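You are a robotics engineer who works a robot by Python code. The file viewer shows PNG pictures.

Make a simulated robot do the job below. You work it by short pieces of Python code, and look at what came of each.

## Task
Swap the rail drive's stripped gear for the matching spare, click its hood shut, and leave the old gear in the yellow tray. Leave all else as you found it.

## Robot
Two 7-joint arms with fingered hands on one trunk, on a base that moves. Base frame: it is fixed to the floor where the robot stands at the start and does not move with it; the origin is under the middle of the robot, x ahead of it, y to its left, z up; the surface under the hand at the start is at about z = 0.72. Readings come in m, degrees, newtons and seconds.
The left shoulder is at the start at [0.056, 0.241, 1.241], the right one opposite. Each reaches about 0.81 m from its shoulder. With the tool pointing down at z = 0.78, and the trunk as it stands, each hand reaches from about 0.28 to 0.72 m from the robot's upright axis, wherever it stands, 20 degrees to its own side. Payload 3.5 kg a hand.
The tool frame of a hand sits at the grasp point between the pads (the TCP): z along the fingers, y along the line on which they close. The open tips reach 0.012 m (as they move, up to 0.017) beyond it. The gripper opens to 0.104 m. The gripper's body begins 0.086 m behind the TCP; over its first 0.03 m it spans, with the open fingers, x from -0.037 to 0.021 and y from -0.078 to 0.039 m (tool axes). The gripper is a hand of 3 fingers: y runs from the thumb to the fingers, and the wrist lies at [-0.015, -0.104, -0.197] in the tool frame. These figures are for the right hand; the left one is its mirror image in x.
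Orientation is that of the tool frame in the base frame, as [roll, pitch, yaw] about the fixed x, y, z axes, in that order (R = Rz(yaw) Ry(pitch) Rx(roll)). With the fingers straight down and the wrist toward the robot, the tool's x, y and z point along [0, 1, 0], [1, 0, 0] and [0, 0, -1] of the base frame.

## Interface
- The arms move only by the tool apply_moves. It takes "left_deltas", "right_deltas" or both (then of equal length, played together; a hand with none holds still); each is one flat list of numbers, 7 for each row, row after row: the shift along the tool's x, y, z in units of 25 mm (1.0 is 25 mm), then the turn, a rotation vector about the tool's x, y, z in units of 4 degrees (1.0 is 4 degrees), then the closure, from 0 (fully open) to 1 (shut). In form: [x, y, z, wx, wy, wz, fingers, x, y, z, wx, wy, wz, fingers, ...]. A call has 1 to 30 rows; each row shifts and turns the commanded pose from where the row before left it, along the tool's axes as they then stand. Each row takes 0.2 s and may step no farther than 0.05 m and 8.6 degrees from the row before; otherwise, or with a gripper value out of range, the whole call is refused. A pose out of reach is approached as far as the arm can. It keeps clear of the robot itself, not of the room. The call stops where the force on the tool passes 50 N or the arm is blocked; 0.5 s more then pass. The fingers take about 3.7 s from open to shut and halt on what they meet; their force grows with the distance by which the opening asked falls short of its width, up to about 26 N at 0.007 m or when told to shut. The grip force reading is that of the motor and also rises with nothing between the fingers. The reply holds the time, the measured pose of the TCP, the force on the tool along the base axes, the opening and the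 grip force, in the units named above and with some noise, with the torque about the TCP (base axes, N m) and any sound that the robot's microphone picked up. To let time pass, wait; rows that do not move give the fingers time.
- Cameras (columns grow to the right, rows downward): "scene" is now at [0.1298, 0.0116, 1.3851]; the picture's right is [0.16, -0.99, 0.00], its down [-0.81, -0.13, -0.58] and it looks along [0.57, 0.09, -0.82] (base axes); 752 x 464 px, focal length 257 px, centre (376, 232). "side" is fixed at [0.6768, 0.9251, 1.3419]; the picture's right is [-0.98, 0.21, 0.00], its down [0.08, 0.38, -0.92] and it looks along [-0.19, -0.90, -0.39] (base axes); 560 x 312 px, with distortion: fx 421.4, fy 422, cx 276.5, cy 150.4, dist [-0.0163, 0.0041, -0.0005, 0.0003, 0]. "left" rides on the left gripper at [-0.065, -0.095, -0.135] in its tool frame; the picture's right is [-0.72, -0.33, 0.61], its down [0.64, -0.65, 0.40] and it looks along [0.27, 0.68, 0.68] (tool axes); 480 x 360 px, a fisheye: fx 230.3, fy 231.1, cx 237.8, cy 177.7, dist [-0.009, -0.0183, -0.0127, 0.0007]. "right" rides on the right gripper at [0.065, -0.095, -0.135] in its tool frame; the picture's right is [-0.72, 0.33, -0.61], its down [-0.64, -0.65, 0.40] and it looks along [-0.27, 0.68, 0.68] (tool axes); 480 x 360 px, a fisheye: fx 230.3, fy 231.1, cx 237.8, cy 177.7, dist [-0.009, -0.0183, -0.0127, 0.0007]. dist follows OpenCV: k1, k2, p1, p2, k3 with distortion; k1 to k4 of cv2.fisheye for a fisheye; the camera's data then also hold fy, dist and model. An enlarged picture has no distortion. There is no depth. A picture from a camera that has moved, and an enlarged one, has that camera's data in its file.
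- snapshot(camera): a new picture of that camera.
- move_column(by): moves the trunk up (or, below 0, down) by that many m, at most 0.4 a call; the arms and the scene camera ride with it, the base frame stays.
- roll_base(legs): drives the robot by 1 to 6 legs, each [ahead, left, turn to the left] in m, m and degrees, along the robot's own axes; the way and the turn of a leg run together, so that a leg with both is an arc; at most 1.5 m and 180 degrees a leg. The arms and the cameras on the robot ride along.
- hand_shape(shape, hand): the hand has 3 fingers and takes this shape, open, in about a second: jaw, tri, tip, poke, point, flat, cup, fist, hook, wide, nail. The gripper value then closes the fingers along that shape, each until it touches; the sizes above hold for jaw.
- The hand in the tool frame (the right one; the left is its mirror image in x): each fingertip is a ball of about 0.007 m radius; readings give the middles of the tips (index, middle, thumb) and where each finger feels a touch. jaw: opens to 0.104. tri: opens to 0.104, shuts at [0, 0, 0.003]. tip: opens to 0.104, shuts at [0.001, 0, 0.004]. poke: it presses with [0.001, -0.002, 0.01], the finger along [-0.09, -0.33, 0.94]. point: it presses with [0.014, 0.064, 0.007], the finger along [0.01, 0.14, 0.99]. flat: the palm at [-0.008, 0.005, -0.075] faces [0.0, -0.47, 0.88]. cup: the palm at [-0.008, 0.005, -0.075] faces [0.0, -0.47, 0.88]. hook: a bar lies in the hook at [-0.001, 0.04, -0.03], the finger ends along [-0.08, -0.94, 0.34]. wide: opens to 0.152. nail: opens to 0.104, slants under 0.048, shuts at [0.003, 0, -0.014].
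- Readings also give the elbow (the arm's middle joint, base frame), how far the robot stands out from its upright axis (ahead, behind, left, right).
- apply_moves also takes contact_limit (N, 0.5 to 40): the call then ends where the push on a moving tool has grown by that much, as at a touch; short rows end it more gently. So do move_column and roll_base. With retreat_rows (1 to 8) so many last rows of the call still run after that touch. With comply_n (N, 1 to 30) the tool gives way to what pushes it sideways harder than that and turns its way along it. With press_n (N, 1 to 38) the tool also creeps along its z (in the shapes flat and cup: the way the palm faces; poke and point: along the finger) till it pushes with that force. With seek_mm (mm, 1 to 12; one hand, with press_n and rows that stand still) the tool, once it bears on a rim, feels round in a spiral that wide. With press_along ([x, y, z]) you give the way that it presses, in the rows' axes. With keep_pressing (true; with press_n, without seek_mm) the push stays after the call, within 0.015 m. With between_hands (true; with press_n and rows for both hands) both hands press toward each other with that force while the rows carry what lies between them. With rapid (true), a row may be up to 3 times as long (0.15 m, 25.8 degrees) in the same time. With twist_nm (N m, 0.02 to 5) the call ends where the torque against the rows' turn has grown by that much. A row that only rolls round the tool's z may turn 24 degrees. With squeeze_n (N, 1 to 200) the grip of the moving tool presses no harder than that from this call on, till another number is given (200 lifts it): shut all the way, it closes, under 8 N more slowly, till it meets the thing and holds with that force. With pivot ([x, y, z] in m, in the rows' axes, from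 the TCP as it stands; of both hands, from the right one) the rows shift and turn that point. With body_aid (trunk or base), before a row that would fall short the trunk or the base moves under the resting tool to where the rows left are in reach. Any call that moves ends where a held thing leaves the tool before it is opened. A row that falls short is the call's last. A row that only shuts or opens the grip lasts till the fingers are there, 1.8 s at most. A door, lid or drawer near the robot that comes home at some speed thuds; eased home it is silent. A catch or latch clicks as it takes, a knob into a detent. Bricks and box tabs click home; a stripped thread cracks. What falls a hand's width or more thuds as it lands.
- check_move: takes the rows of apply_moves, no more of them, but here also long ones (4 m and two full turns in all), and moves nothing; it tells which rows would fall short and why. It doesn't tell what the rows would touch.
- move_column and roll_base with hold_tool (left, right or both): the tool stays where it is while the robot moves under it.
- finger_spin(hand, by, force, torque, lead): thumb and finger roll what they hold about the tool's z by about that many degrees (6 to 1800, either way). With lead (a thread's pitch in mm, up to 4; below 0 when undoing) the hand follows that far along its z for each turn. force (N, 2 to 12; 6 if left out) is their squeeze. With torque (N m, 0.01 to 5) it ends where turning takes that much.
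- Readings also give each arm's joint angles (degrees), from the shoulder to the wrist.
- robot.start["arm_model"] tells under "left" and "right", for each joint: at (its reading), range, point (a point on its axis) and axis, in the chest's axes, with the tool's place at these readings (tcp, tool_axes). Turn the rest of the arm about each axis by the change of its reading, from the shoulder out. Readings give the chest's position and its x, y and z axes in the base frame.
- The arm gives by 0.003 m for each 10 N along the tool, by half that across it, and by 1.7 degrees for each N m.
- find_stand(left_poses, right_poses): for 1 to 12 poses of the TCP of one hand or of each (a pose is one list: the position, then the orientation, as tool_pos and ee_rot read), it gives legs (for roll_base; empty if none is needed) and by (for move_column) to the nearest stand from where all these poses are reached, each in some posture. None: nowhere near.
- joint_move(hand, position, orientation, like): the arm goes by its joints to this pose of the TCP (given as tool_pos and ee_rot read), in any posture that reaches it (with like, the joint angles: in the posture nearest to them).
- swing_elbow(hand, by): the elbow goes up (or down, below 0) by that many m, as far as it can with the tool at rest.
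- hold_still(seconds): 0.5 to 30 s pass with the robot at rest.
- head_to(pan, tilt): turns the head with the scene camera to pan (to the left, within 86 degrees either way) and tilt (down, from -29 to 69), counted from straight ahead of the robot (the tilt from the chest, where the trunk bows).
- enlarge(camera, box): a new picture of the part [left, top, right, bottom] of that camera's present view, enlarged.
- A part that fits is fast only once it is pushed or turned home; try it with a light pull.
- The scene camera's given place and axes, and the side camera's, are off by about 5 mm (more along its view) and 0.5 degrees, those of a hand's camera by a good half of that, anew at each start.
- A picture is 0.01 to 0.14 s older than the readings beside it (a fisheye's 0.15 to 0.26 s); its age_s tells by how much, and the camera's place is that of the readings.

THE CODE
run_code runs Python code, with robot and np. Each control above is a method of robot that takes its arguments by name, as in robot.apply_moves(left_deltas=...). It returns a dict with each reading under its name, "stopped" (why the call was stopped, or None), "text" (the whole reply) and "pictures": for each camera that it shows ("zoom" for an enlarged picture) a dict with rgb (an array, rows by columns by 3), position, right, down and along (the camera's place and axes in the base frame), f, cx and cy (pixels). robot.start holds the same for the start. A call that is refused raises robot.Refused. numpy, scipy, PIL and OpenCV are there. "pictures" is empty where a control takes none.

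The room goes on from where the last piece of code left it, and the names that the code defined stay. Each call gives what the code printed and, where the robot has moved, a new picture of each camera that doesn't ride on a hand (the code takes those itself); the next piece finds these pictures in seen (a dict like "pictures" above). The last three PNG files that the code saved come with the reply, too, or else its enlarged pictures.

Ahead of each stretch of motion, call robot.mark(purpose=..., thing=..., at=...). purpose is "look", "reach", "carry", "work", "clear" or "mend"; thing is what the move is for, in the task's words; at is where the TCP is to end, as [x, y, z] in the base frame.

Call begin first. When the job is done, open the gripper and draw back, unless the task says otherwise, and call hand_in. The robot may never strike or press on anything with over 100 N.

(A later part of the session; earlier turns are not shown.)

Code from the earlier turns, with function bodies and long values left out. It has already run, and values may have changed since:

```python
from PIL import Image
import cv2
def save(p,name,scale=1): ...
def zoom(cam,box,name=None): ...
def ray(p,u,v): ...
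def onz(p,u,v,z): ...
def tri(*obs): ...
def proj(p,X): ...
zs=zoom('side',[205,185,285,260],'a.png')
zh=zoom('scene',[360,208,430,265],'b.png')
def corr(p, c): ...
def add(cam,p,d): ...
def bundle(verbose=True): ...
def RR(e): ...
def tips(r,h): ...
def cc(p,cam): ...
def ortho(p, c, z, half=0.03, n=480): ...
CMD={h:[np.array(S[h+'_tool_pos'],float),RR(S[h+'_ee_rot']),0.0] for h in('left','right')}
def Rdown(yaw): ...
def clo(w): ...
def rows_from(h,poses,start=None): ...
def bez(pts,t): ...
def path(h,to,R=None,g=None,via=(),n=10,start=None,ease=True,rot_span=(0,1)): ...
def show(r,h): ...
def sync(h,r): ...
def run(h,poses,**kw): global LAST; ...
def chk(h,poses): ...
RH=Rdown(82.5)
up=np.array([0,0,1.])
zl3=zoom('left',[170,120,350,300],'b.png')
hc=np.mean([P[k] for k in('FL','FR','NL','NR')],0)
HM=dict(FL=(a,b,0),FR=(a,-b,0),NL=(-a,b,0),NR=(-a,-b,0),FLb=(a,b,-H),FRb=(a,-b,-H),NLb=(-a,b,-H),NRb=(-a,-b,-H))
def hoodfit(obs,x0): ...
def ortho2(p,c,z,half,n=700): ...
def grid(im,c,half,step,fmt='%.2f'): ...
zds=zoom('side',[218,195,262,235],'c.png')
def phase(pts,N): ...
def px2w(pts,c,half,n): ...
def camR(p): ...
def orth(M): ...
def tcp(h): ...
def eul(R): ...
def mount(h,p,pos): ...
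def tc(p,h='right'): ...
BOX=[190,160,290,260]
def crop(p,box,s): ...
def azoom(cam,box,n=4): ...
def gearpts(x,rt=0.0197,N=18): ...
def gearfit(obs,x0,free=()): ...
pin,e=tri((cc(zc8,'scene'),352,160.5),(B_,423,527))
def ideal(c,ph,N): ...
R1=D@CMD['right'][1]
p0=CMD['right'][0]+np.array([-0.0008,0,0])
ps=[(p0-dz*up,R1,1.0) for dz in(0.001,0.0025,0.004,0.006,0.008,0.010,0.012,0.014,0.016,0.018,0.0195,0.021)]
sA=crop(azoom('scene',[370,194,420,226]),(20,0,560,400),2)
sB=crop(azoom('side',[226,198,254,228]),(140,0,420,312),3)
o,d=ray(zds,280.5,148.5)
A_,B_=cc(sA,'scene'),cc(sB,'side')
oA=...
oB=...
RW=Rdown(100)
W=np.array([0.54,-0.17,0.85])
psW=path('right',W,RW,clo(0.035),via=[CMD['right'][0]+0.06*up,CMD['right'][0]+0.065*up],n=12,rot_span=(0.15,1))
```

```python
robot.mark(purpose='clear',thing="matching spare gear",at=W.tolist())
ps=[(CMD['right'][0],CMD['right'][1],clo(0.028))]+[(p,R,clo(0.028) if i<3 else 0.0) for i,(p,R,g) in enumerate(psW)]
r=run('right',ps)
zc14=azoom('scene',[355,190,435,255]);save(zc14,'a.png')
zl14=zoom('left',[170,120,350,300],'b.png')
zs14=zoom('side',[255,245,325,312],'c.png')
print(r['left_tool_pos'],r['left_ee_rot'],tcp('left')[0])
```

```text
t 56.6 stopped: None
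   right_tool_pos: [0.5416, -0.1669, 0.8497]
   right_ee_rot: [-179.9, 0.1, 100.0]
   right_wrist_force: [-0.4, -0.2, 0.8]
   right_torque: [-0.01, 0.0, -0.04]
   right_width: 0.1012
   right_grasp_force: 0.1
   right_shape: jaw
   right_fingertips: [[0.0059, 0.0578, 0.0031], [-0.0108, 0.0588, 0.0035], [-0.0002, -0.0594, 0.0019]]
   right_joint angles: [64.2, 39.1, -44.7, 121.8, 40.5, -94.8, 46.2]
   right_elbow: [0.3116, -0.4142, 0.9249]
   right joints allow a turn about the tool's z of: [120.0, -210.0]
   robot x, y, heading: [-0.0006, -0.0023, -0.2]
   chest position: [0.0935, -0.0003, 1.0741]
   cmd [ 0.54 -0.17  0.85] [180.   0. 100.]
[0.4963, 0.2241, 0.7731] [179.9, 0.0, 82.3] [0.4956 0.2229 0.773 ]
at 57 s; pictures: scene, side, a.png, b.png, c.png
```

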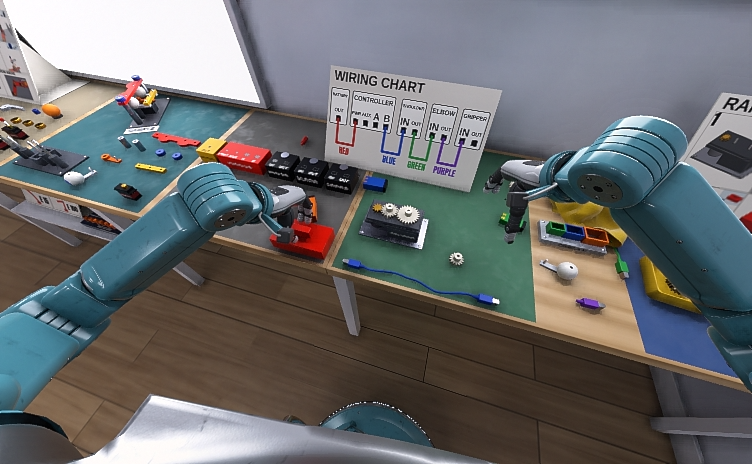

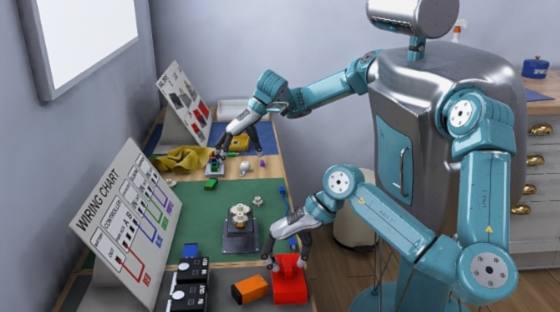

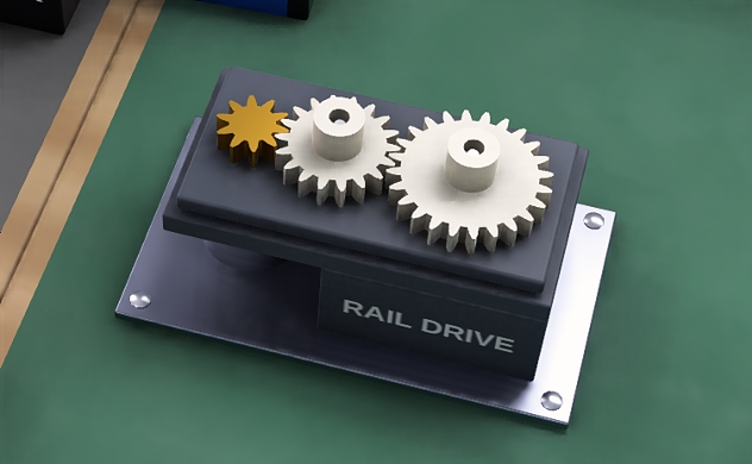

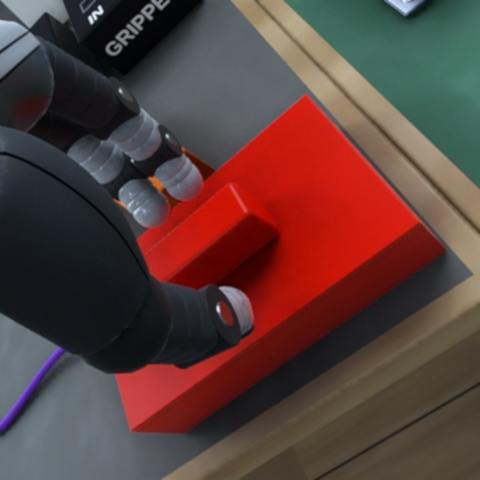

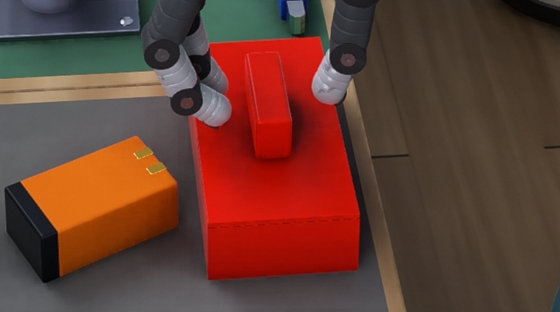

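```python
def hoodtool(p,d):
    # hood pose in a tool-attached frame with world-like axes (x = tool y, y = tool x, z = -tool z)
    q=tc(p,'left');F=Rdown(90)
    for k in('position','right','down','along'): q[k]=F@q[k]
    return hoodfit([(q,d)],[0,0,-0.015,0,0,0])
ht0=hoodtool(zl3,dict(FR=(302,87),NR=(415,215),NL=(119,432),NRb=(445,248),NLb=(177,433)))
ht1=hoodtool(zl14,dict(FR=(306,96),NR=(418,224),NL=(132,431),NRb=(444,251),NLb=(186,433)))
CMD['left'][0]=np.array([0.497,0.224,0.7730])
GH=np.array([0.4972,0.2245,0.7650])
robot.mark(purpose='reach',thing="rail drive's hood",at=GH.tolist())
r=run('left',path('left',GH,RH,clo(0.023),n=3)+[(GH,RH,1.0)]*3,squeeze_n=200)
zl15=zoom('left',[170,120,350,300],'b.png')
zs15=zoom('side',[255,245,325,312],'c.png')
```

```text
[ 0.0007  0.0005 -0.0149 -0.1439  1.1038  0.4532] [-0.7  0.1  0.2  0.8  0.5 -1.2  0.5 -0.8 -0.6  1.1]
[ 0.0016  0.0017 -0.0225  0.1977 -0.2253  0.7974] [-0.9  0.5  0.1 -0.4  0.4  0.   0.9  0.4 -0.7 -0.5]
t 59.1 stopped: None
   left_tool_pos: [0.4978, 0.2236, 0.7655]
   left_ee_rot: [179.9, 0.0, 82.3]
   left_wrist_force: [-0.1, 0.7, 0.4]
   left_mean force: [-0.16, -0.19, -0.38]
   left_torque: [0.01, 0.0, -0.02]
   left_width: 0.0117
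   left_grasp_force: 26.3
   left_shape: jaw
   left_fingertips: [[-0.0087, 0.0112, 0.0032], [0.0101, 0.0113, 0.0033], [-0.0013, -0.0137, 0.0019]]
   left_touch: [[-0.0082, 0.0068, 0.0025], [0.0089, 0.0059, 0.0027], [-0.0004, -0.0096, 0.0022]]
   left_joint angles: [35.7, 45.3, -30.7, 129.0, 29.7, -85.0, 40.3]
   left_elbow: [0.2147, 0.4442, 0.8653]
   left joints allow a turn about the tool's z of: [220.0, -40.0]
   robot x, y, heading: [-0.0006, -0.0023, -0.2]
   chest position: [0.0935, -0.0004, 1.0741]
   cmd [0.4972 0.2245 0.765 ] [180.    0.   82.5]
at 59 s; pictures: scene, side, b.png, c.png
```

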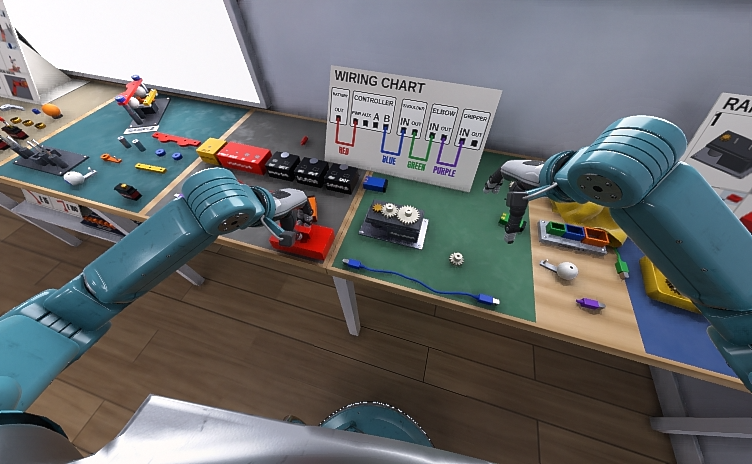

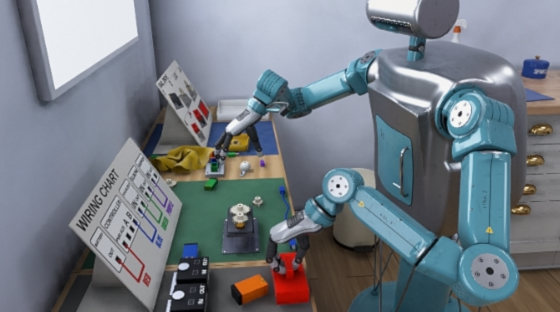

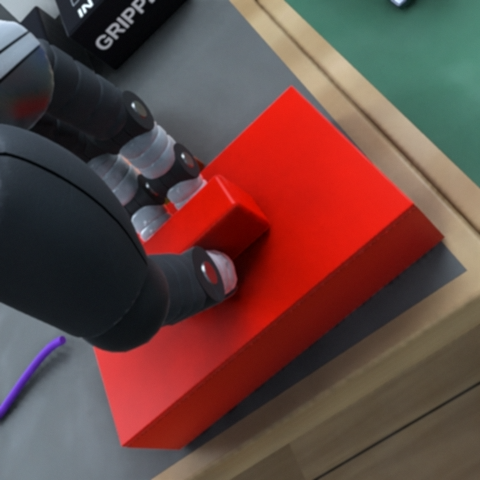

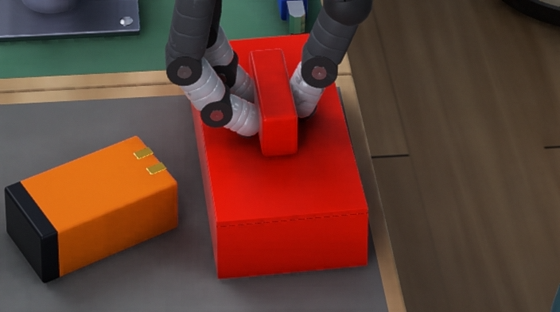

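```python
ht2=hoodtool(zl15,dict(FR=(292,86),NR=(413,204),NL=(122,446),NRb=(442,237),NLb=(181,448)))
F=Rdown(90)
RHs=RR([0,0,-7.5]);HC=np.array([0.5708,0.0242,0.7972])
def tcp_for(ht,use_tilt=0.0):
    Rw=RHs@RR([ht[3]*use_tilt,ht[4]*use_tilt,ht[5]-0.3]).T
    return HC-Rw@ht[:3],Rw@F
print(tcp_for(ht0)[0])
GF,RF=tcp_for(ht2);print(GF,eul(RF))
robot.mark(purpose='carry',thing="rail drive's hood",at=GF.tolist())
t=GF+0.021*up
ps=path('left',t,RF,1.0,via=[GH+0.09*up,GH+[0,-0.02,0.12],GF+[0,0.0,0.07],GF+0.07*up],n=16,rot_span=(0.1,0.9))
print(np.array([p[0] for p in ps]));c=chk('left',ps)
```

```text
[-0.0011  0.0008 -0.0127  0.5412  1.0807  4.4072] [-1.2  0.5  0.2 -0.2  0.5 -0.4  0.9  0.3 -0.7 -0.1]
[0.57   0.0238 0.8121]
[0.5717 0.0232 0.8099] [180.       0.      78.3928]
[[0.4972 0.2244 0.772 ]
 [0.4973 0.224  0.7834]
 [0.4976 0.2224 0.7987]
 [0.4989 0.2175 0.8171]
 [0.5022 0.2064 0.836 ]
 [0.5084 0.1883 0.8514]
 [0.5165 0.1656 0.8621]
 [0.5256 0.1408 0.8688]
 [0.5352 0.1156 0.8727]
 [0.5447 0.091  0.8742]
 [0.5537 0.068  0.8734]
 [0.5618 0.0476 0.87  ]
 [0.5683 0.0316 0.8621]
 [0.5712 0.0243 0.8492]
 [0.5717 0.0233 0.8379]
 [0.5717 0.0232 0.8309]]
every row is in reach
left fingertips at the last pose, as now bent (base frame): [[0.579, 0.012, 0.828], [0.583, 0.03, 0.827], [0.556, 0.024, 0.829]]
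at 59 s; pictures: scene, side
```

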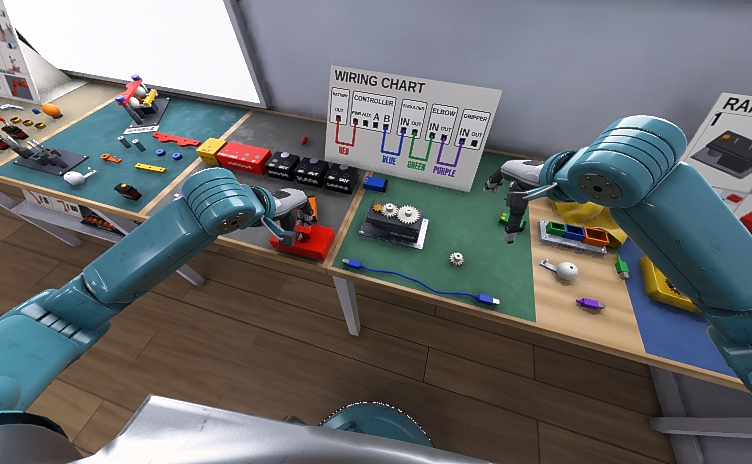

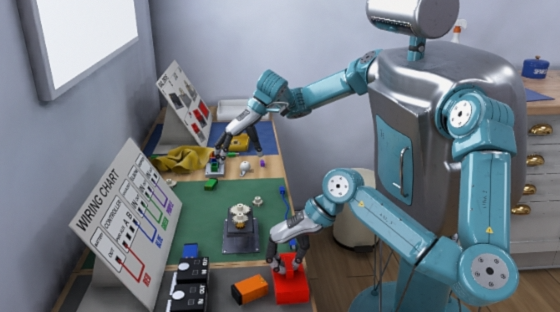

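```python
pr=tcp('right')[2];uv=np.array([proj(pr,HC+RHs@np.array([sx*0.045,sy*0.075,dz])) for sx in(-1,1) for sy in(-1,1) for dz in(-0.05,0.03)])
BR=[int(uv[:,0].min()),int(uv[:,1].min()),int(uv[:,0].max()),int(uv[:,1].max())];print(BR)
BS=[212,185,268,235];BC=[355,178,435,243]
e_r=azoom('right',BR);e_s=azoom('side',BS);e_c=azoom('scene',BC)
r=run('left',ps)
h_r=azoom('right',BR);h_s=azoom('side',BS);h_c=azoom('scene',BC)
zl16=zoom('left',[170,120,350,300])
save(h_c,'a.png')
h_s2=crop(h_s,(120,0,440,312),2);e_s2=crop(e_s,(120,0,440,312),2)
Image.fromarray(np.hstack([h_s2['rgb'],e_s2['rgb']])).save('b.png')
Image.fromarray(np.hstack([h_r['rgb'],e_r['rgb'],zl16['rgb']])).save('c.png')
```

```text
[49, 23, 175, 173]
t 62.8 stopped: None
   left_tool_pos: [0.5683, 0.0246, 0.8306]
   left_ee_rot: [-179.9, 0.0, 78.4]
   left_wrist_force: [-0.4, 0.4, -2.1]
   left_torque: [0.0, 0.02, 0.02]
   left_width: 0.0107
   left_grasp_force: 25.5
   left_shape: jaw
   left_fingertips: [[-0.0038, 0.0121, 0.0032], [0.012, 0.0081, 0.0025], [-0.0029, -0.0138, 0.0019]]
   left_touch: [[-0.004, 0.0091, 0.0027], [0.0112, 0.0043, 0.0028], [-0.0027, -0.0093, 0.0027]]
   left_joint angles: [67.3, 12.4, -52.7, 104.1, 24.6, -97.7, 47.3]
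   left_elbow: [0.3634, 0.2827, 0.9]
   left joints allow a turn about the tool's z of: [130.0, -30.0]
   robot x, y, heading: [-0.0006, -0.0023, -0.2]
   chest position: [0.0934, -0.0005, 1.0743]
   cmd [0.5717 0.0232 0.8309] [180.       0.      78.3928]
at 63 s; pictures: scene, side, a.png, b.png, c.png
```

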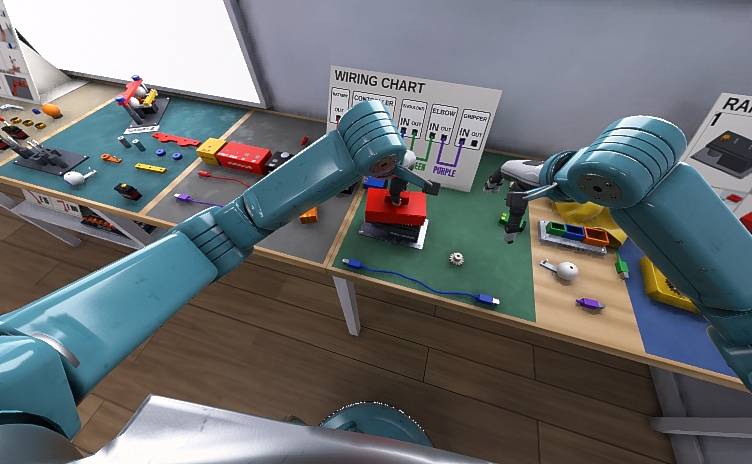

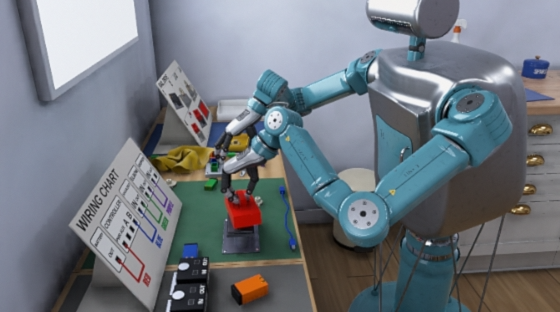

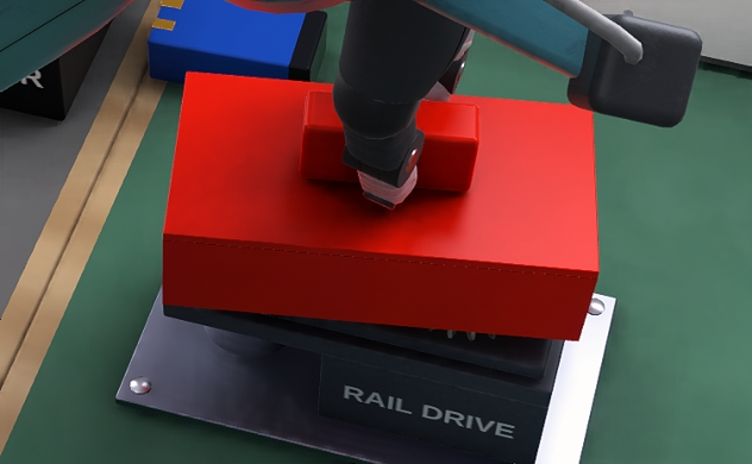

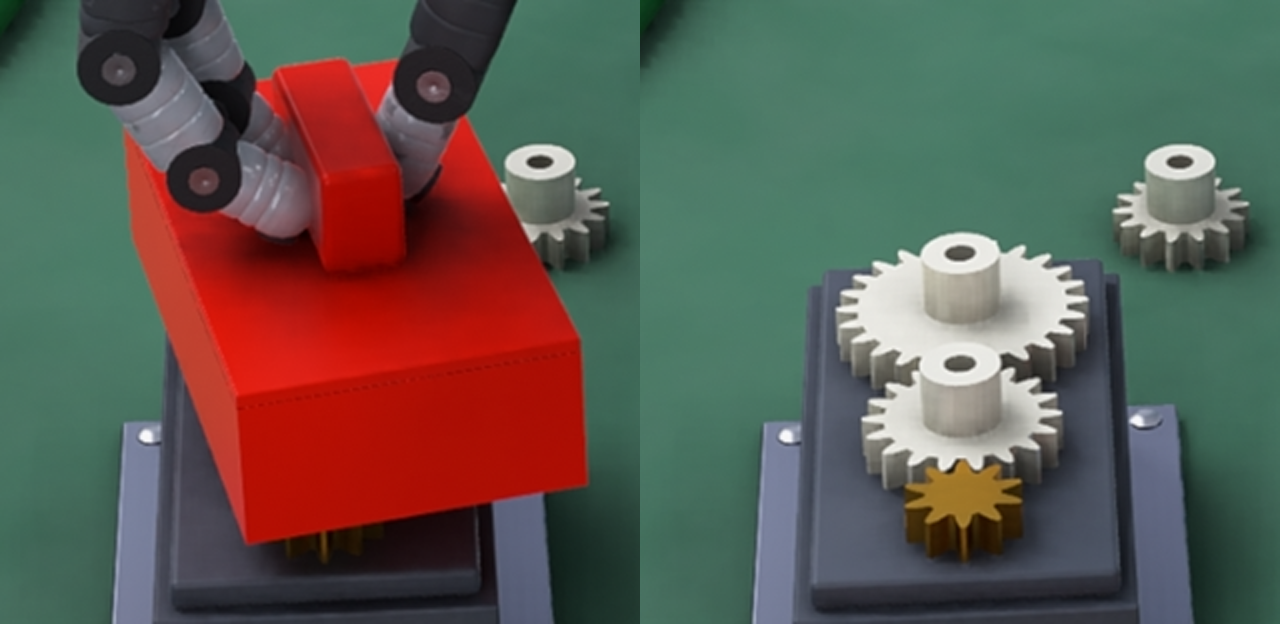

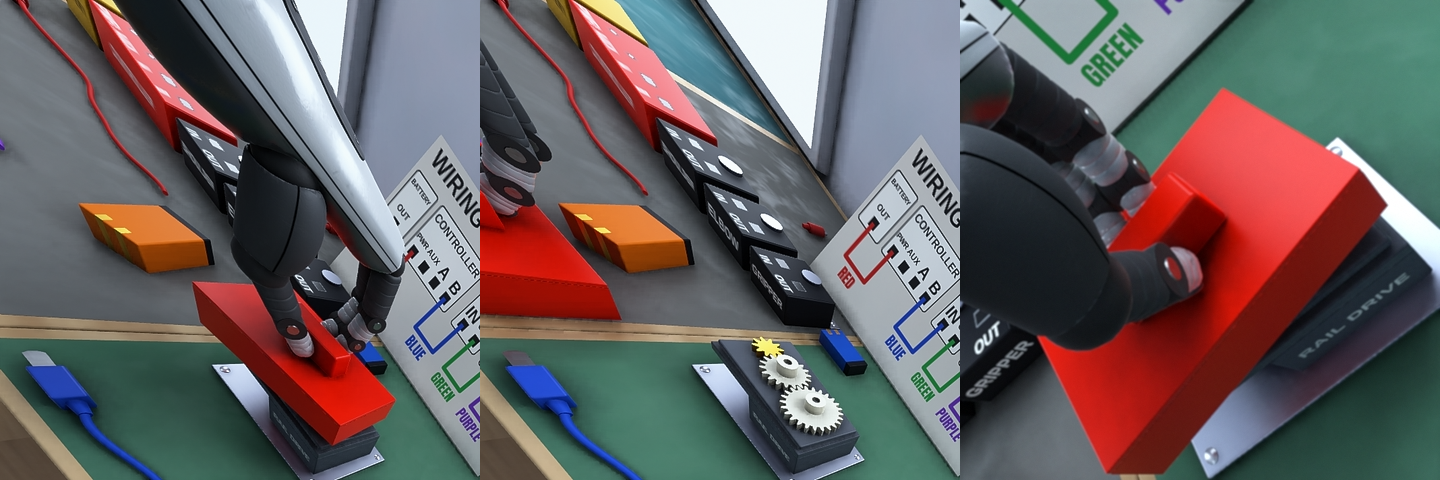

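```python
ht3=hoodtool(zl16,dict(FR=(263,87),NR=(397,167),NL=(150,474),NRb=(427,204),NLb=(204,474)))
hw=hoodfit([(cc(h_c,'scene'),dict(FL=(186,71),NL=(164,234),NR=(599,270),NLb=(163,303),NRb=(583,339))),(cc(h_s2,'side'),dict(FL=(237,395),NL=(579,338),FLb=(247,544),NLb=(588,485),FRb=(133,237)))],[*hc,0,0,0])
hseat=hoodfit([(cc(zh,'scene'),dict(FL=(236,50),FR=(567,127),NR=(529,271),NL=(183,189),NLb=(184,240),NRb=(521,321))),(cc(zs,'side'),dict(FL=(202,159),FR=(206,50),NR=(311,46),NL=(317,154),NLb=(318,202),FLb=(204,207)))],[*hc,0,0,-7.5])
print(tcp('left')[0])
zl17=zoom('left',[170,120,350,300]);print(np.abs(zl17['rgb'].astype(float)-zl16['rgb']).mean())
Image.fromarray(np.hstack([zl16['rgb'],zl17['rgb']])).save('c.png')
```

```text
[-0.0021  0.0011 -0.0124  1.7499  0.5869 16.143 ] [-1.8  1.3  1.6 -0.2 -1.7 -0.4  0.1  0.2  1.5 -0.6]
[0.5661 0.0247 0.8171 1.3409 0.7555 4.321 ] [ 2.   0.8  0.4 -0.8 -0.7 -1.   2.2  1.  -4.5 -0.4  1.7  0.6 -0.1  0.4
  1.7 -0.8 -3.4 -0.8  0.4 -0.1]
[ 0.5708  0.0242  0.7979 -0.5005 -0.1243 -7.4638] [ 0.7  0.3 -0.5 -1.8 -0.1  0.3  0.8 -0.4  1.7  0.3 -2.3  0.7 -0.3  0.4
  0.7  0.3 -0.4  0.1  0.4  0.2  0.5 -0.6  0.3 -0.3]
[0.568  0.0239 0.831 ]
6.066248553240741
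at 63 s; pictures: c.png
```

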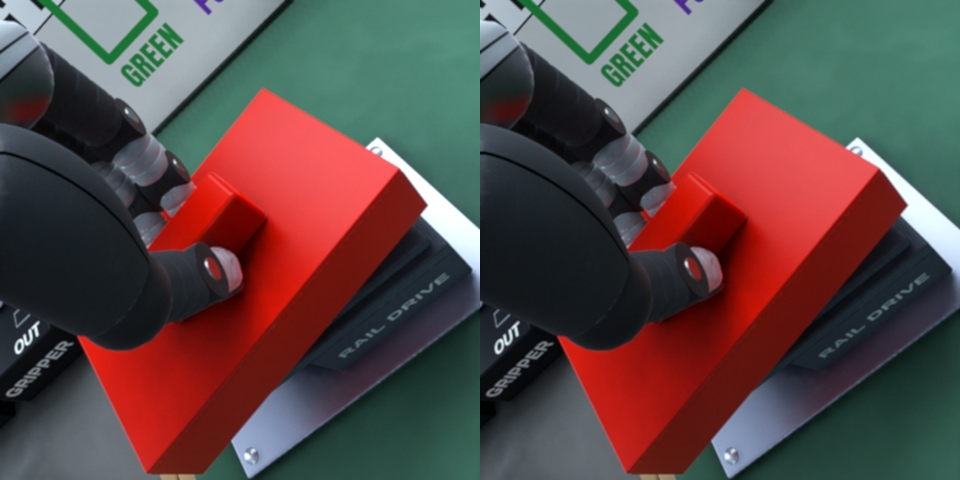

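```python
def hood_correct(hw,zgoal,gain=np.ones(3),tilt0=(-0.2,0.0)):
    D=RR([0,0,hseat[5]])@RR([hw[3]-tilt0[0],hw[4]-tilt0[1],hw[5]]).T
    Tm=tcp('left')[0]
    newT=np.r_[hseat[:2],zgoal]+D@(Tm-hw[:3])
    return CMD['left'][0]+(newT-Tm)*gain,D@CMD['left'][1]
t,Rn=hood_correct(hw,0.8145,np.array([0.8,1,1]));print(t,eul(Rn))
robot.mark(purpose='carry',thing="rail drive's hood",at=(t-0.0166*up).tolist())
r=run('left',path('left',t,Rn,1.0,n=6))
def hpics():
    global h_s,h_c,zl16,h_s2
    h_s=azoom('side',BS);h_c=azoom('scene',BC)
    zl16=zoom('left',[170,120,350,300])
    save(h_c,'a.png');h_s2=crop(h_s,(120,0,440,312),2);save(h_s2,'b.png');save(zl16,'c.png')
hpics()
```

```text
[0.5752 0.0227 0.8283] [178.8506   1.2744  66.6054]
t 64.4 stopped: None
   left_tool_pos: [0.5732, 0.0225, 0.8282]
   left_ee_rot: [178.9, 1.4, 66.7]
   left_wrist_force: [1.0, 0.7, -1.5]
   left_torque: [0.01, -0.02, -0.03]
   left_width: 0.0108
   left_grasp_force: 25.6
   left_shape: jaw
   left_fingertips: [[-0.0038, 0.0121, 0.0032], [0.0121, 0.0093, 0.0044], [0.0001, -0.0138, 0.0015]]
   left_touch: [[-0.005, 0.0075, 0.0033], [0.012, 0.0047, 0.0041], [0.0006, -0.0099, 0.0028]]
   left_joint angles: [66.6, 15.7, -50.9, 103.5, 31.8, -88.8, 36.2]
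   left_elbow: [0.3544, 0.2999, 0.8962]
   left joints allow a turn about the tool's z of: [120.0, -50.0]
   robot x, y, heading: [-0.0006, -0.0023, -0.2]
   chest position: [0.0934, -0.0004, 1.0743]
   cmd [0.5752 0.0227 0.8283] [178.8506   1.2744  66.6054]
at 64 s; pictures: scene, side, a.png, b.png, c.png
```

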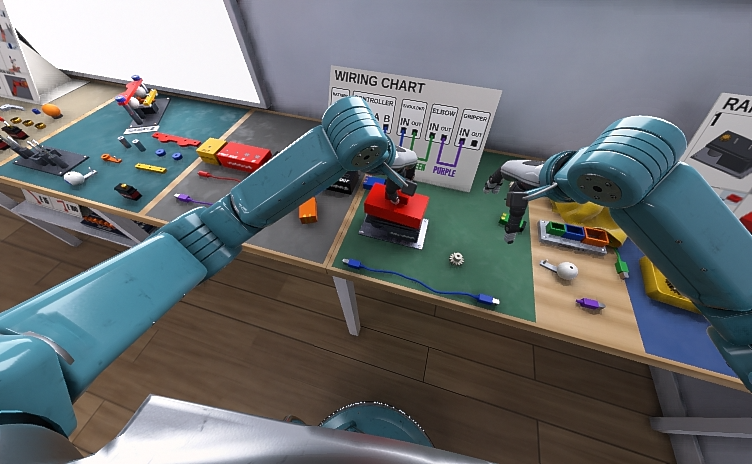

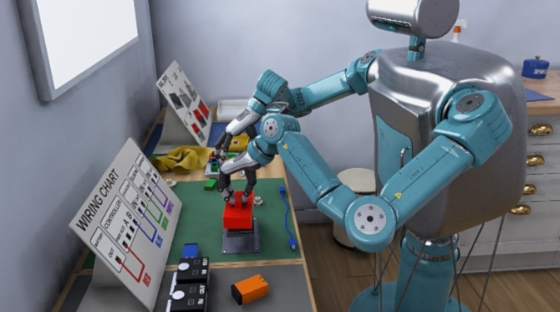

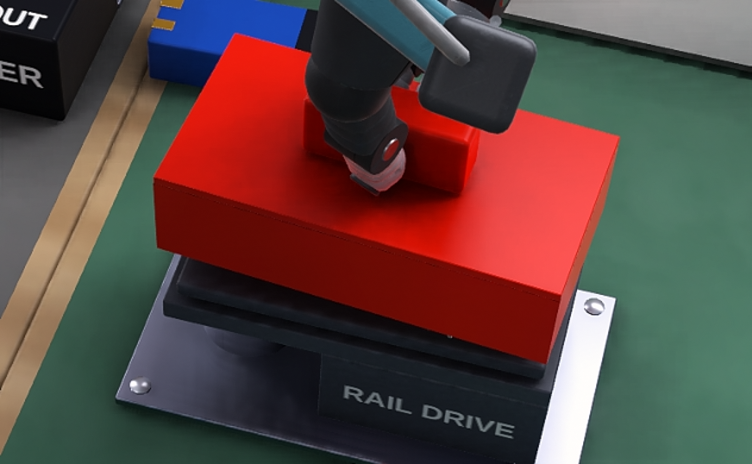

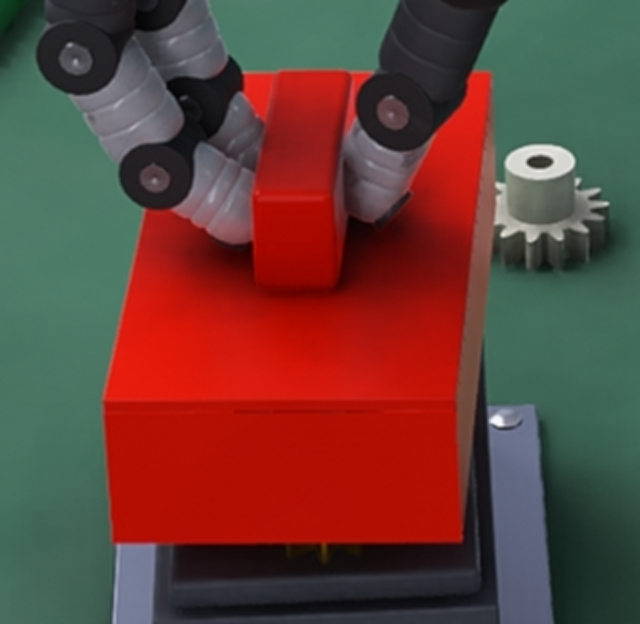

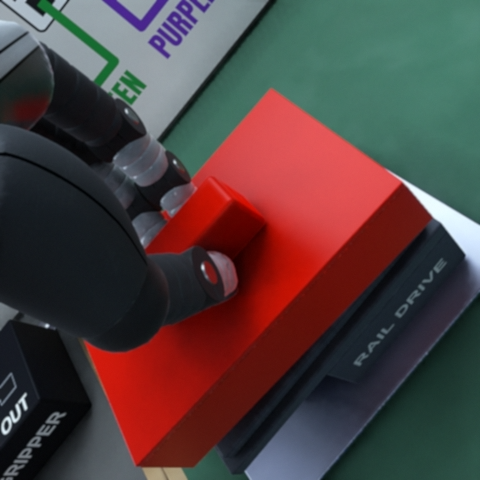

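```python
ht4=hoodtool(zl16,dict(FR=(272,88),NR=(402,181),NL=(138,467),NRb=(432,217),NLb=(194,467)))
hw=hoodfit([(cc(h_c,'scene'),dict(FL=(234,34),FR=(620,135),NL=(153,179),NR=(560,294),NLb=(158,247),NRb=(547,362))),(cc(h_s2,'side'),dict(FL=(104,402),NL=(457,401),FLb=(114,543),NLb=(462,542),NR=(492,72)))],[*hc,0,0,0])
prev=zl16
r=robot.hold_still(seconds=1.0);show(r,'left')
hpics()
Image.fromarray(np.hstack([prev['rgb'],zl16['rgb']])).save('c.png')
```

```text
[-0.002   0.0018 -0.0126  1.3078  0.9347 12.0243] [-1.4  0.8  1.   0.  -1.  -0.6  0.2  0.   0.9 -0.1]
[  0.5725   0.0246   0.8149  -1.2497   0.1311 -12.4884] [ 2.3 -0.4 -1.2 -0.6  0.8 -1.3 -1.6 -0.5  1.6  1.6 -2.   0.6  2.8 -1.2
 -1.4 -0.4  2.2  0.4 -1.6  1.3 -1.5 -0.4]
t 65.4 stopped: None
   left_tool_pos: [0.5729, 0.0221, 0.8284]
   left_ee_rot: [179.0, 1.2, 66.7]
   left_wrist_force: [0.9, -0.7, -0.4]
   left_mean force: [0.19, -0.1, -0.45]
   left_torque: [-0.02, -0.01, 0.03]
   left_width: 0.0107
   left_grasp_force: 25.9
   left_shape: jaw
   left_fingertips: [[-0.0041, 0.0109, 0.0023], [0.0127, 0.0087, 0.0036], [0.0006, -0.0134, 0.0022]]
   left_touch: [[-0.0051, 0.007, 0.0024], [0.0117, 0.005, 0.0038], [0.0006, -0.01, 0.0019]]
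   left_joint angles: [66.6, 15.7, -50.9, 103.6, 31.7, -88.9, 36.3]
   left_elbow: [0.3544, 0.2999, 0.8962]
   robot x, y, heading: [-0.0006, -0.0023, -0.2]
   chest position: [0.0934, -0.0004, 1.0743]
   cmd [0.5752 0.0227 0.8283] [178.8506   1.2744  66.6054]
at 65 s; pictures: scene, side, a.png, b.png, c.png
```

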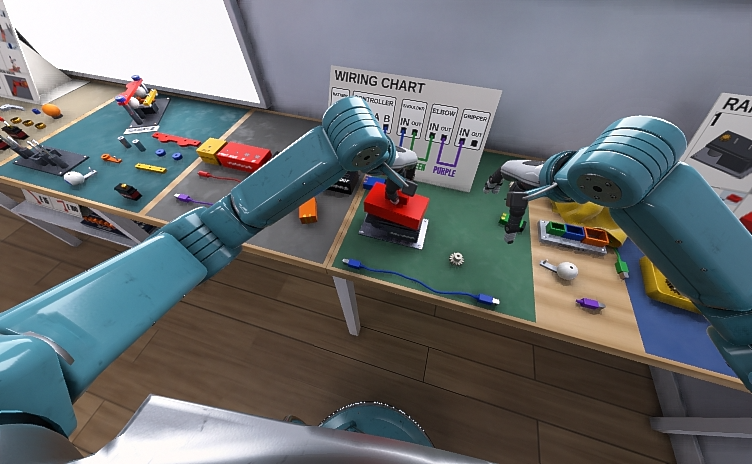

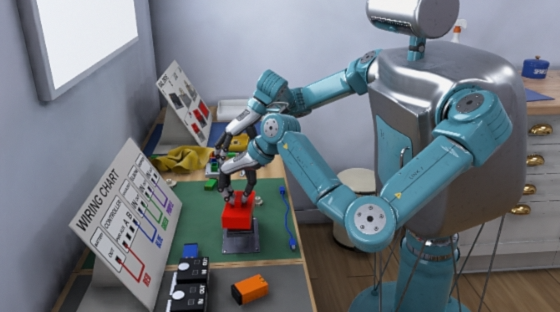

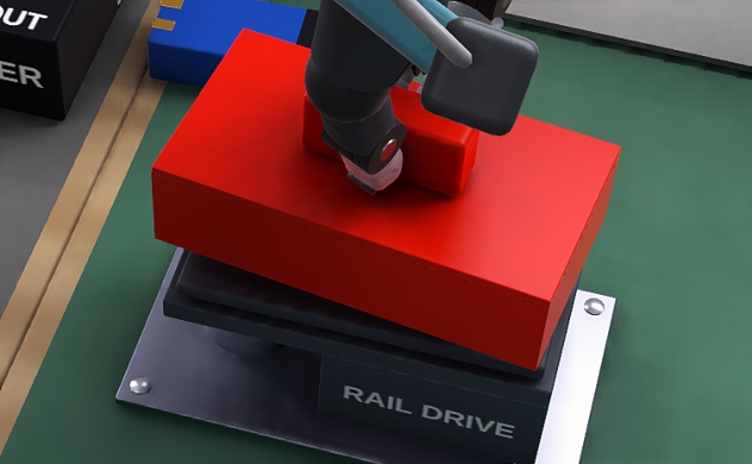

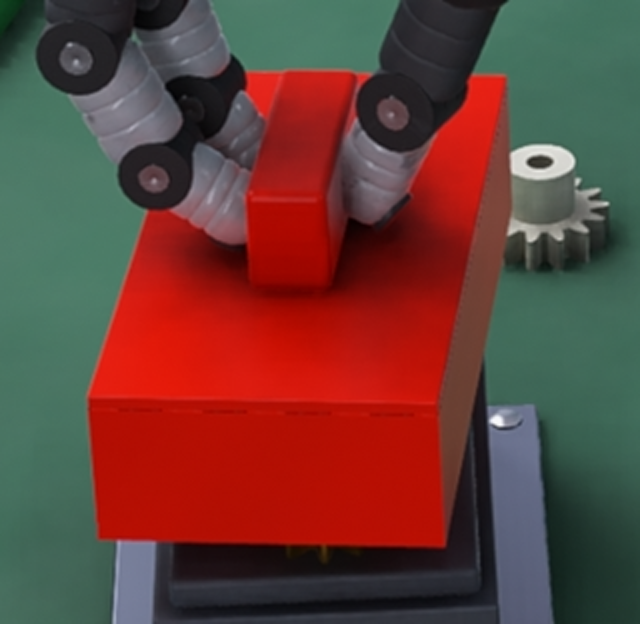

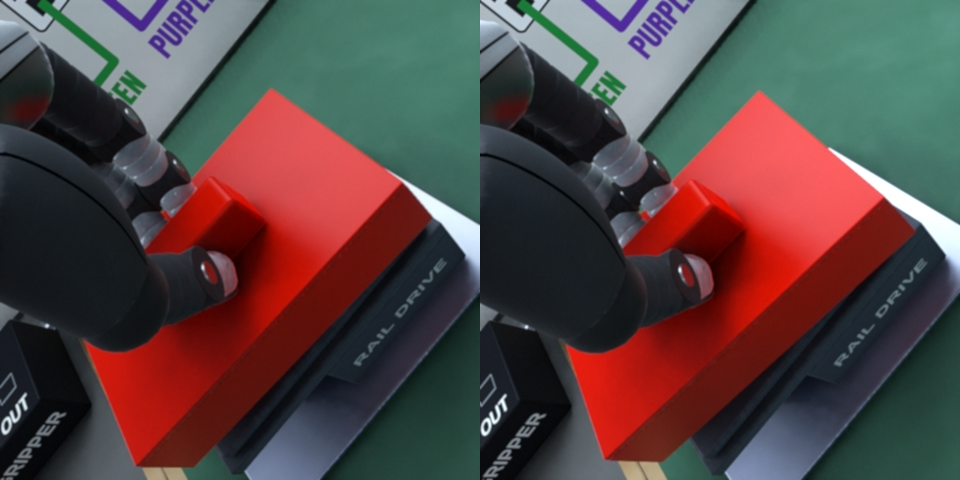

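```python
def redmask(rgb):
    a=cv2.GaussianBlur(rgb,(0,0),0.8).astype(float)
    mk=((a[...,0]>1.7*a[...,1]+10)&(a[...,0]>1.7*a[...,2]+10)&(a[...,0]>70)).astype('u1')
    n,l,st,_=cv2.connectedComponentsWithStats(mk);return l==1+np.argmax(st[1:,4])
def autocorners(p):
    v,u=np.nonzero(redmask(p['rgb']));U=np.c_[u,v].astype(float)
    def ext(a):
        d=U@np.array([np.cos(np.radians(a)),np.sin(np.radians(a))]);return tuple(U[d>d.max()-1].mean(0))
    return dict(FR=ext(-92),NRb=ext(0),NL=ext(125),NLb=ext(68))
def ht_auto():
    p=zoom('left',[170,120,350,300]);return hoodtool(p,autocorners(p))
print(autocorners(prev));hoodtool(prev,autocorners(prev));ht_auto()
for i in range(4):
    r=robot.hold_still(seconds=1.0);print(r['t'],r['left_fingertips'],r['left_width'],r['left_grasp_force']);ht_auto()
hpics()
```

```text
{'FR': (np.float64(270.8333333333333), np.float64(90.33333333333333)), 'NRb': (np.float64(430.0), np.float64(217.5)), 'NL': (np.float64(135.6), np.float64(464.2)), 'NLb': (np.float64(192.6), np.float64(464.6))}
[-0.0011  0.0021 -0.0134  2.0561  0.7262 12.0242] [-0.2 -0.5 -0.1  0.4  0.2 -0.4  0.1  0.5]
[-0.0014  0.0028 -0.0129  2.2614  0.5611  8.2492] [ 0.7 -0.9 -1.   0.5 -0.3 -0.1  0.8  0.5]
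66.4 [[-0.0043, 0.0098, 0.003], [0.012, 0.0103, 0.0049], [0.0026, -0.014, 0.0018]] 0.0112 25.9
[-0.0011  0.0045 -0.0132  1.3881  1.245  -0.0497] [ 0.7 -1.  -1.   0.5  0.1 -0.1  0.4  0.6]
67.4 [[-0.0043, 0.0098, 0.003], [0.0114, 0.0102, 0.004], [0.003, -0.0149, 0.0024]] 0.0109 25.9
[-0.0012  0.004  -0.0132  1.9417  0.2905  0.8866] [ 0.7 -1.1 -1.1  0.5  0.1 -0.2  0.5  0.7]
68.4 [[-0.0043, 0.0098, 0.003], [0.0123, 0.0098, 0.0023], [0.0007, -0.0149, 0.0019]] 0.0109 25.8
[-0.0015  0.0037 -0.0132  1.5661 -0.0718  2.2698] [ 0.6 -1.  -1.   0.5  0.  -0.2  0.5  0.6]
69.4 [[-0.0043, 0.0098, 0.003], [0.0123, 0.0098, 0.0023], [0.0007, -0.0149, 0.0019]] 0.0109 26.3
[-0.0013  0.0034 -0.0132  1.6422 -0.1404  3.4643] [ 0.4 -1.1 -0.9  0.7  0.3 -0.4  0.3  0.8]
at 69 s; pictures: scene, side, a.png, b.png, c.png
```

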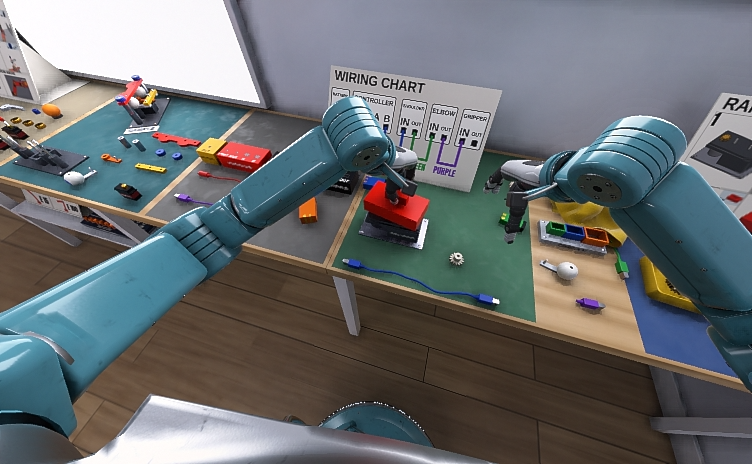

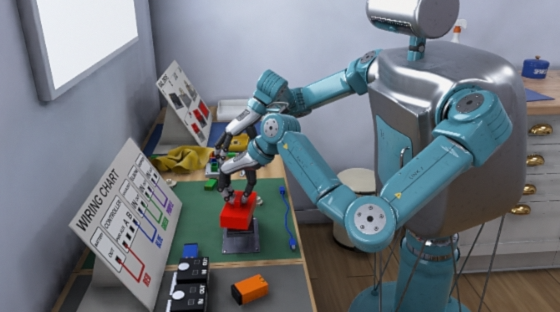

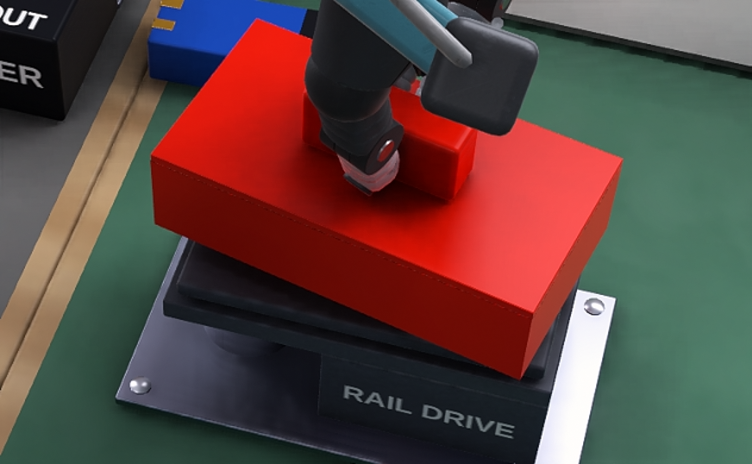

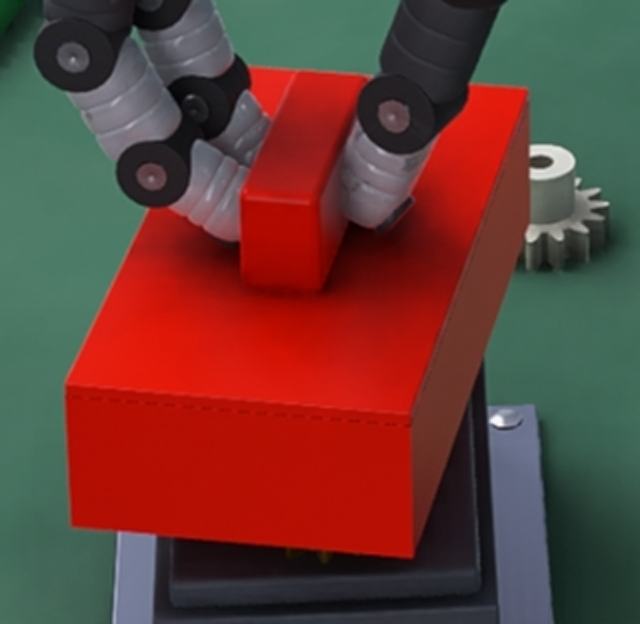

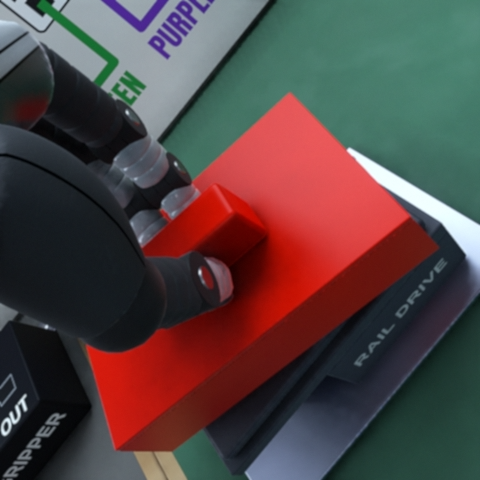

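```python
hw=hoodfit([(cc(h_c,'scene'),dict(FL=(256,18),FR=(623,159),NL=(150,156),NR=(532,313),NLb=(154,224),NRb=(521,380))),(cc(h_s2,'side'),dict(FL=(65,385),NL=(412,415),FLb=(73,526),NLb=(415,558),NR=(529,89)))],[*hc,0,0,-15])
t,Rn=hood_correct(hw,0.8075,np.array([1,1,1]));print(t,eul(Rn))
robot.mark(purpose='carry',thing="rail drive's hood",at=(t-0.0096*up).tolist())
v=t.copy();v[2]=CMD['left'][0][2]
r=run('left',path('left',t,Rn,1.0,via=[v,v],n=8,rot_span=(0,0.55)),squeeze_n=12)
ht_auto();hpics()
```

```text
[  0.5724   0.0252   0.8147  -0.7175  -0.9824 -20.0725] [ 1.7  1.  -1.3 -1.4  1.2 -0.9 -1.3 -0.9  3.1  0.8 -2.6 -1.2  3.8 -1.1
 -1.6 -0.6  2.6  0.9 -2.3  0.1 -0.9  1.2]
[0.5744 0.0216 0.8211] [179.8614   0.8145  79.2369]
t 71.2 stopped: None
   left_tool_pos: [0.5716, 0.0216, 0.8209]
   left_ee_rot: [179.7, 0.5, 78.8]
   left_wrist_force: [0.6, -0.1, -0.5]
   left_torque: [0.02, -0.01, -0.02]
   left_width: 0.0136
   left_grasp_force: 12.1
   left_shape: jaw
   left_fingertips: [[-0.0051, 0.0108, 0.0026], [0.0123, 0.0098, 0.0023], [0.0003, -0.016, 0.0031]]
   left_touch: [[-0.0058, 0.0058, 0.0032], [0.011, 0.0049, 0.0029], [0.0006, -0.0103, 0.0025]]
   left_joint angles: [67.0, 12.5, -53.5, 102.7, 24.1, -95.4, 48.1]
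   left_elbow: [0.3546, 0.2837, 0.8976]
   left joints allow a turn about the tool's z of: [130.0, -120.0]
   robot x, y, heading: [-0.0006, -0.0023, -0.2]
   chest position: [0.0936, -0.0004, 1.0739]
   cmd [0.5744 0.0216 0.8211] [179.8614   0.8145  79.2369]
[-0.0012  0.0025 -0.0136  2.4505 -2.3233  5.0242] [ 0.  -0.6 -0.3  0.4  0.2 -0.3  0.1  0.4]
at 71 s; pictures: scene, side, a.png, b.png, c.png
```

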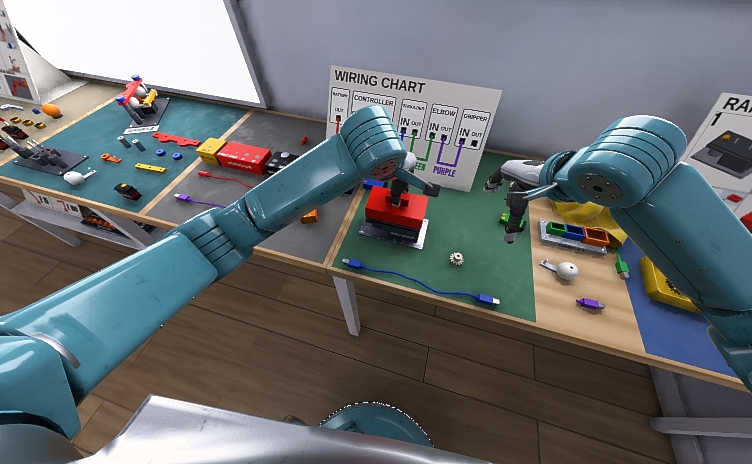

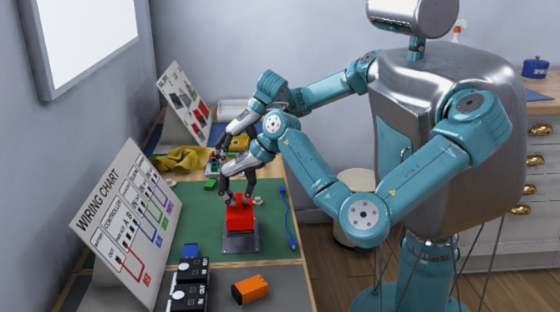

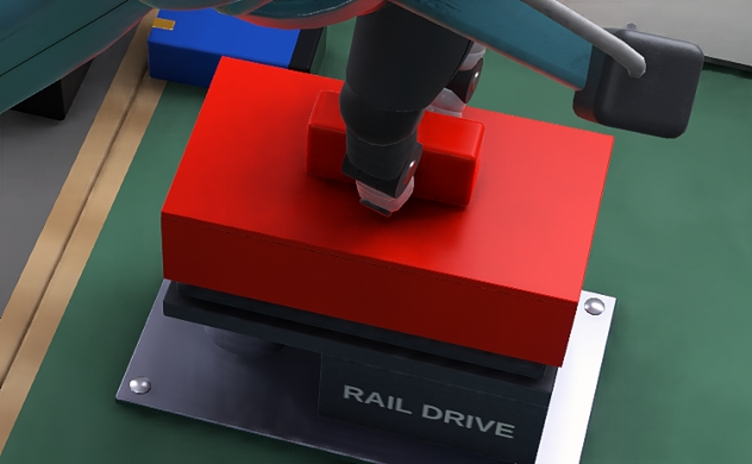

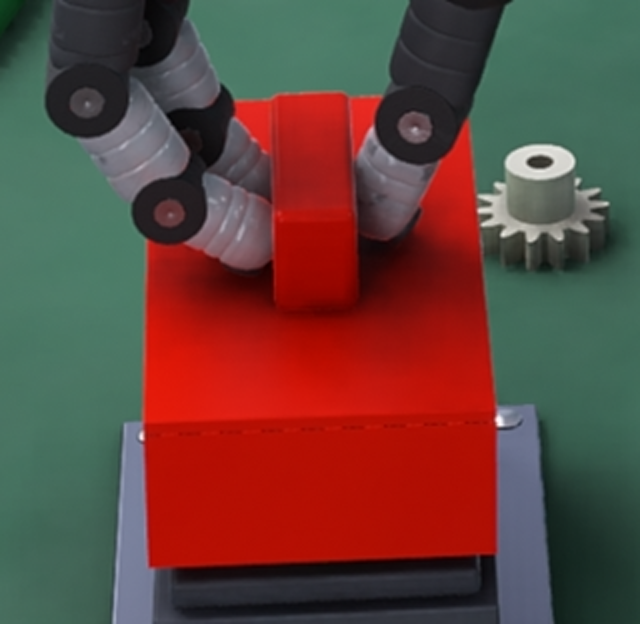

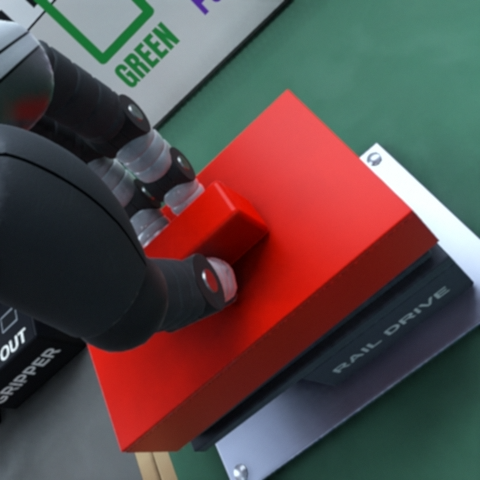

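```python
hw=hoodfit([(cc(h_c,'scene'),dict(FL=(218,56),FR=(613,137),NL=(161,211),NR=(578,302),NLb=(164,277),NRb=(563,367))),(cc(h_s2,'side'),dict(FL=(143,424),NL=(496,411),FLb=(151,568),NLb=(496,554)))],[*hc,0,0,-7])
for k in('NLb','NRb','FRb','FLb'):
    X=hseat[:3]+RR([0,0,hseat[5]])@np.array(HM[k]);print(k,proj(cc(zc14,'scene'),X),proj(cc(e_s2,'side'),X))
im=zc14['rgb'].copy();im=np.clip(255*(im/255.)**0.6,0,255).astype('u1');im=cv2.resize(im,None,fx=2,fy=2,interpolation=cv2.INTER_CUBIC)
for k in('NLb','NRb','FRb','FLb'):
    u=proj(cc(zc14,'scene'),hseat[:3]+RR([0,0,hseat[5]])@np.array(HM[k]))*2+0.5;cv2.circle(im,(int(u[0]),int(u[1])),3,(255,0,0),-1)
Image.fromarray(im[80:720,280:1240]).save('a.png')
```

```text
[ 0.5717  0.0232  0.8084  0.4781 -1.1693 -6.2125] [ 4.3  0.2 -0.8 -1.4  0.9  0.2 -1.7 -0.6  1.1  1.1 -3.4 -0.9  3.1 -0.3
 -1.  -1.3 -0.3  1.1 -0.7  0.3]
NLb [162.2709 213.4054] [498.582  603.9847]
NRb [549.3649 305.795 ] [478.0439 273.1096]
FRb [588.6147 147.3966] [169.4106 286.6542]
FLb [223.3545  65.8178] [155.3692 620.7111]
at 71 s; pictures: a.png
```

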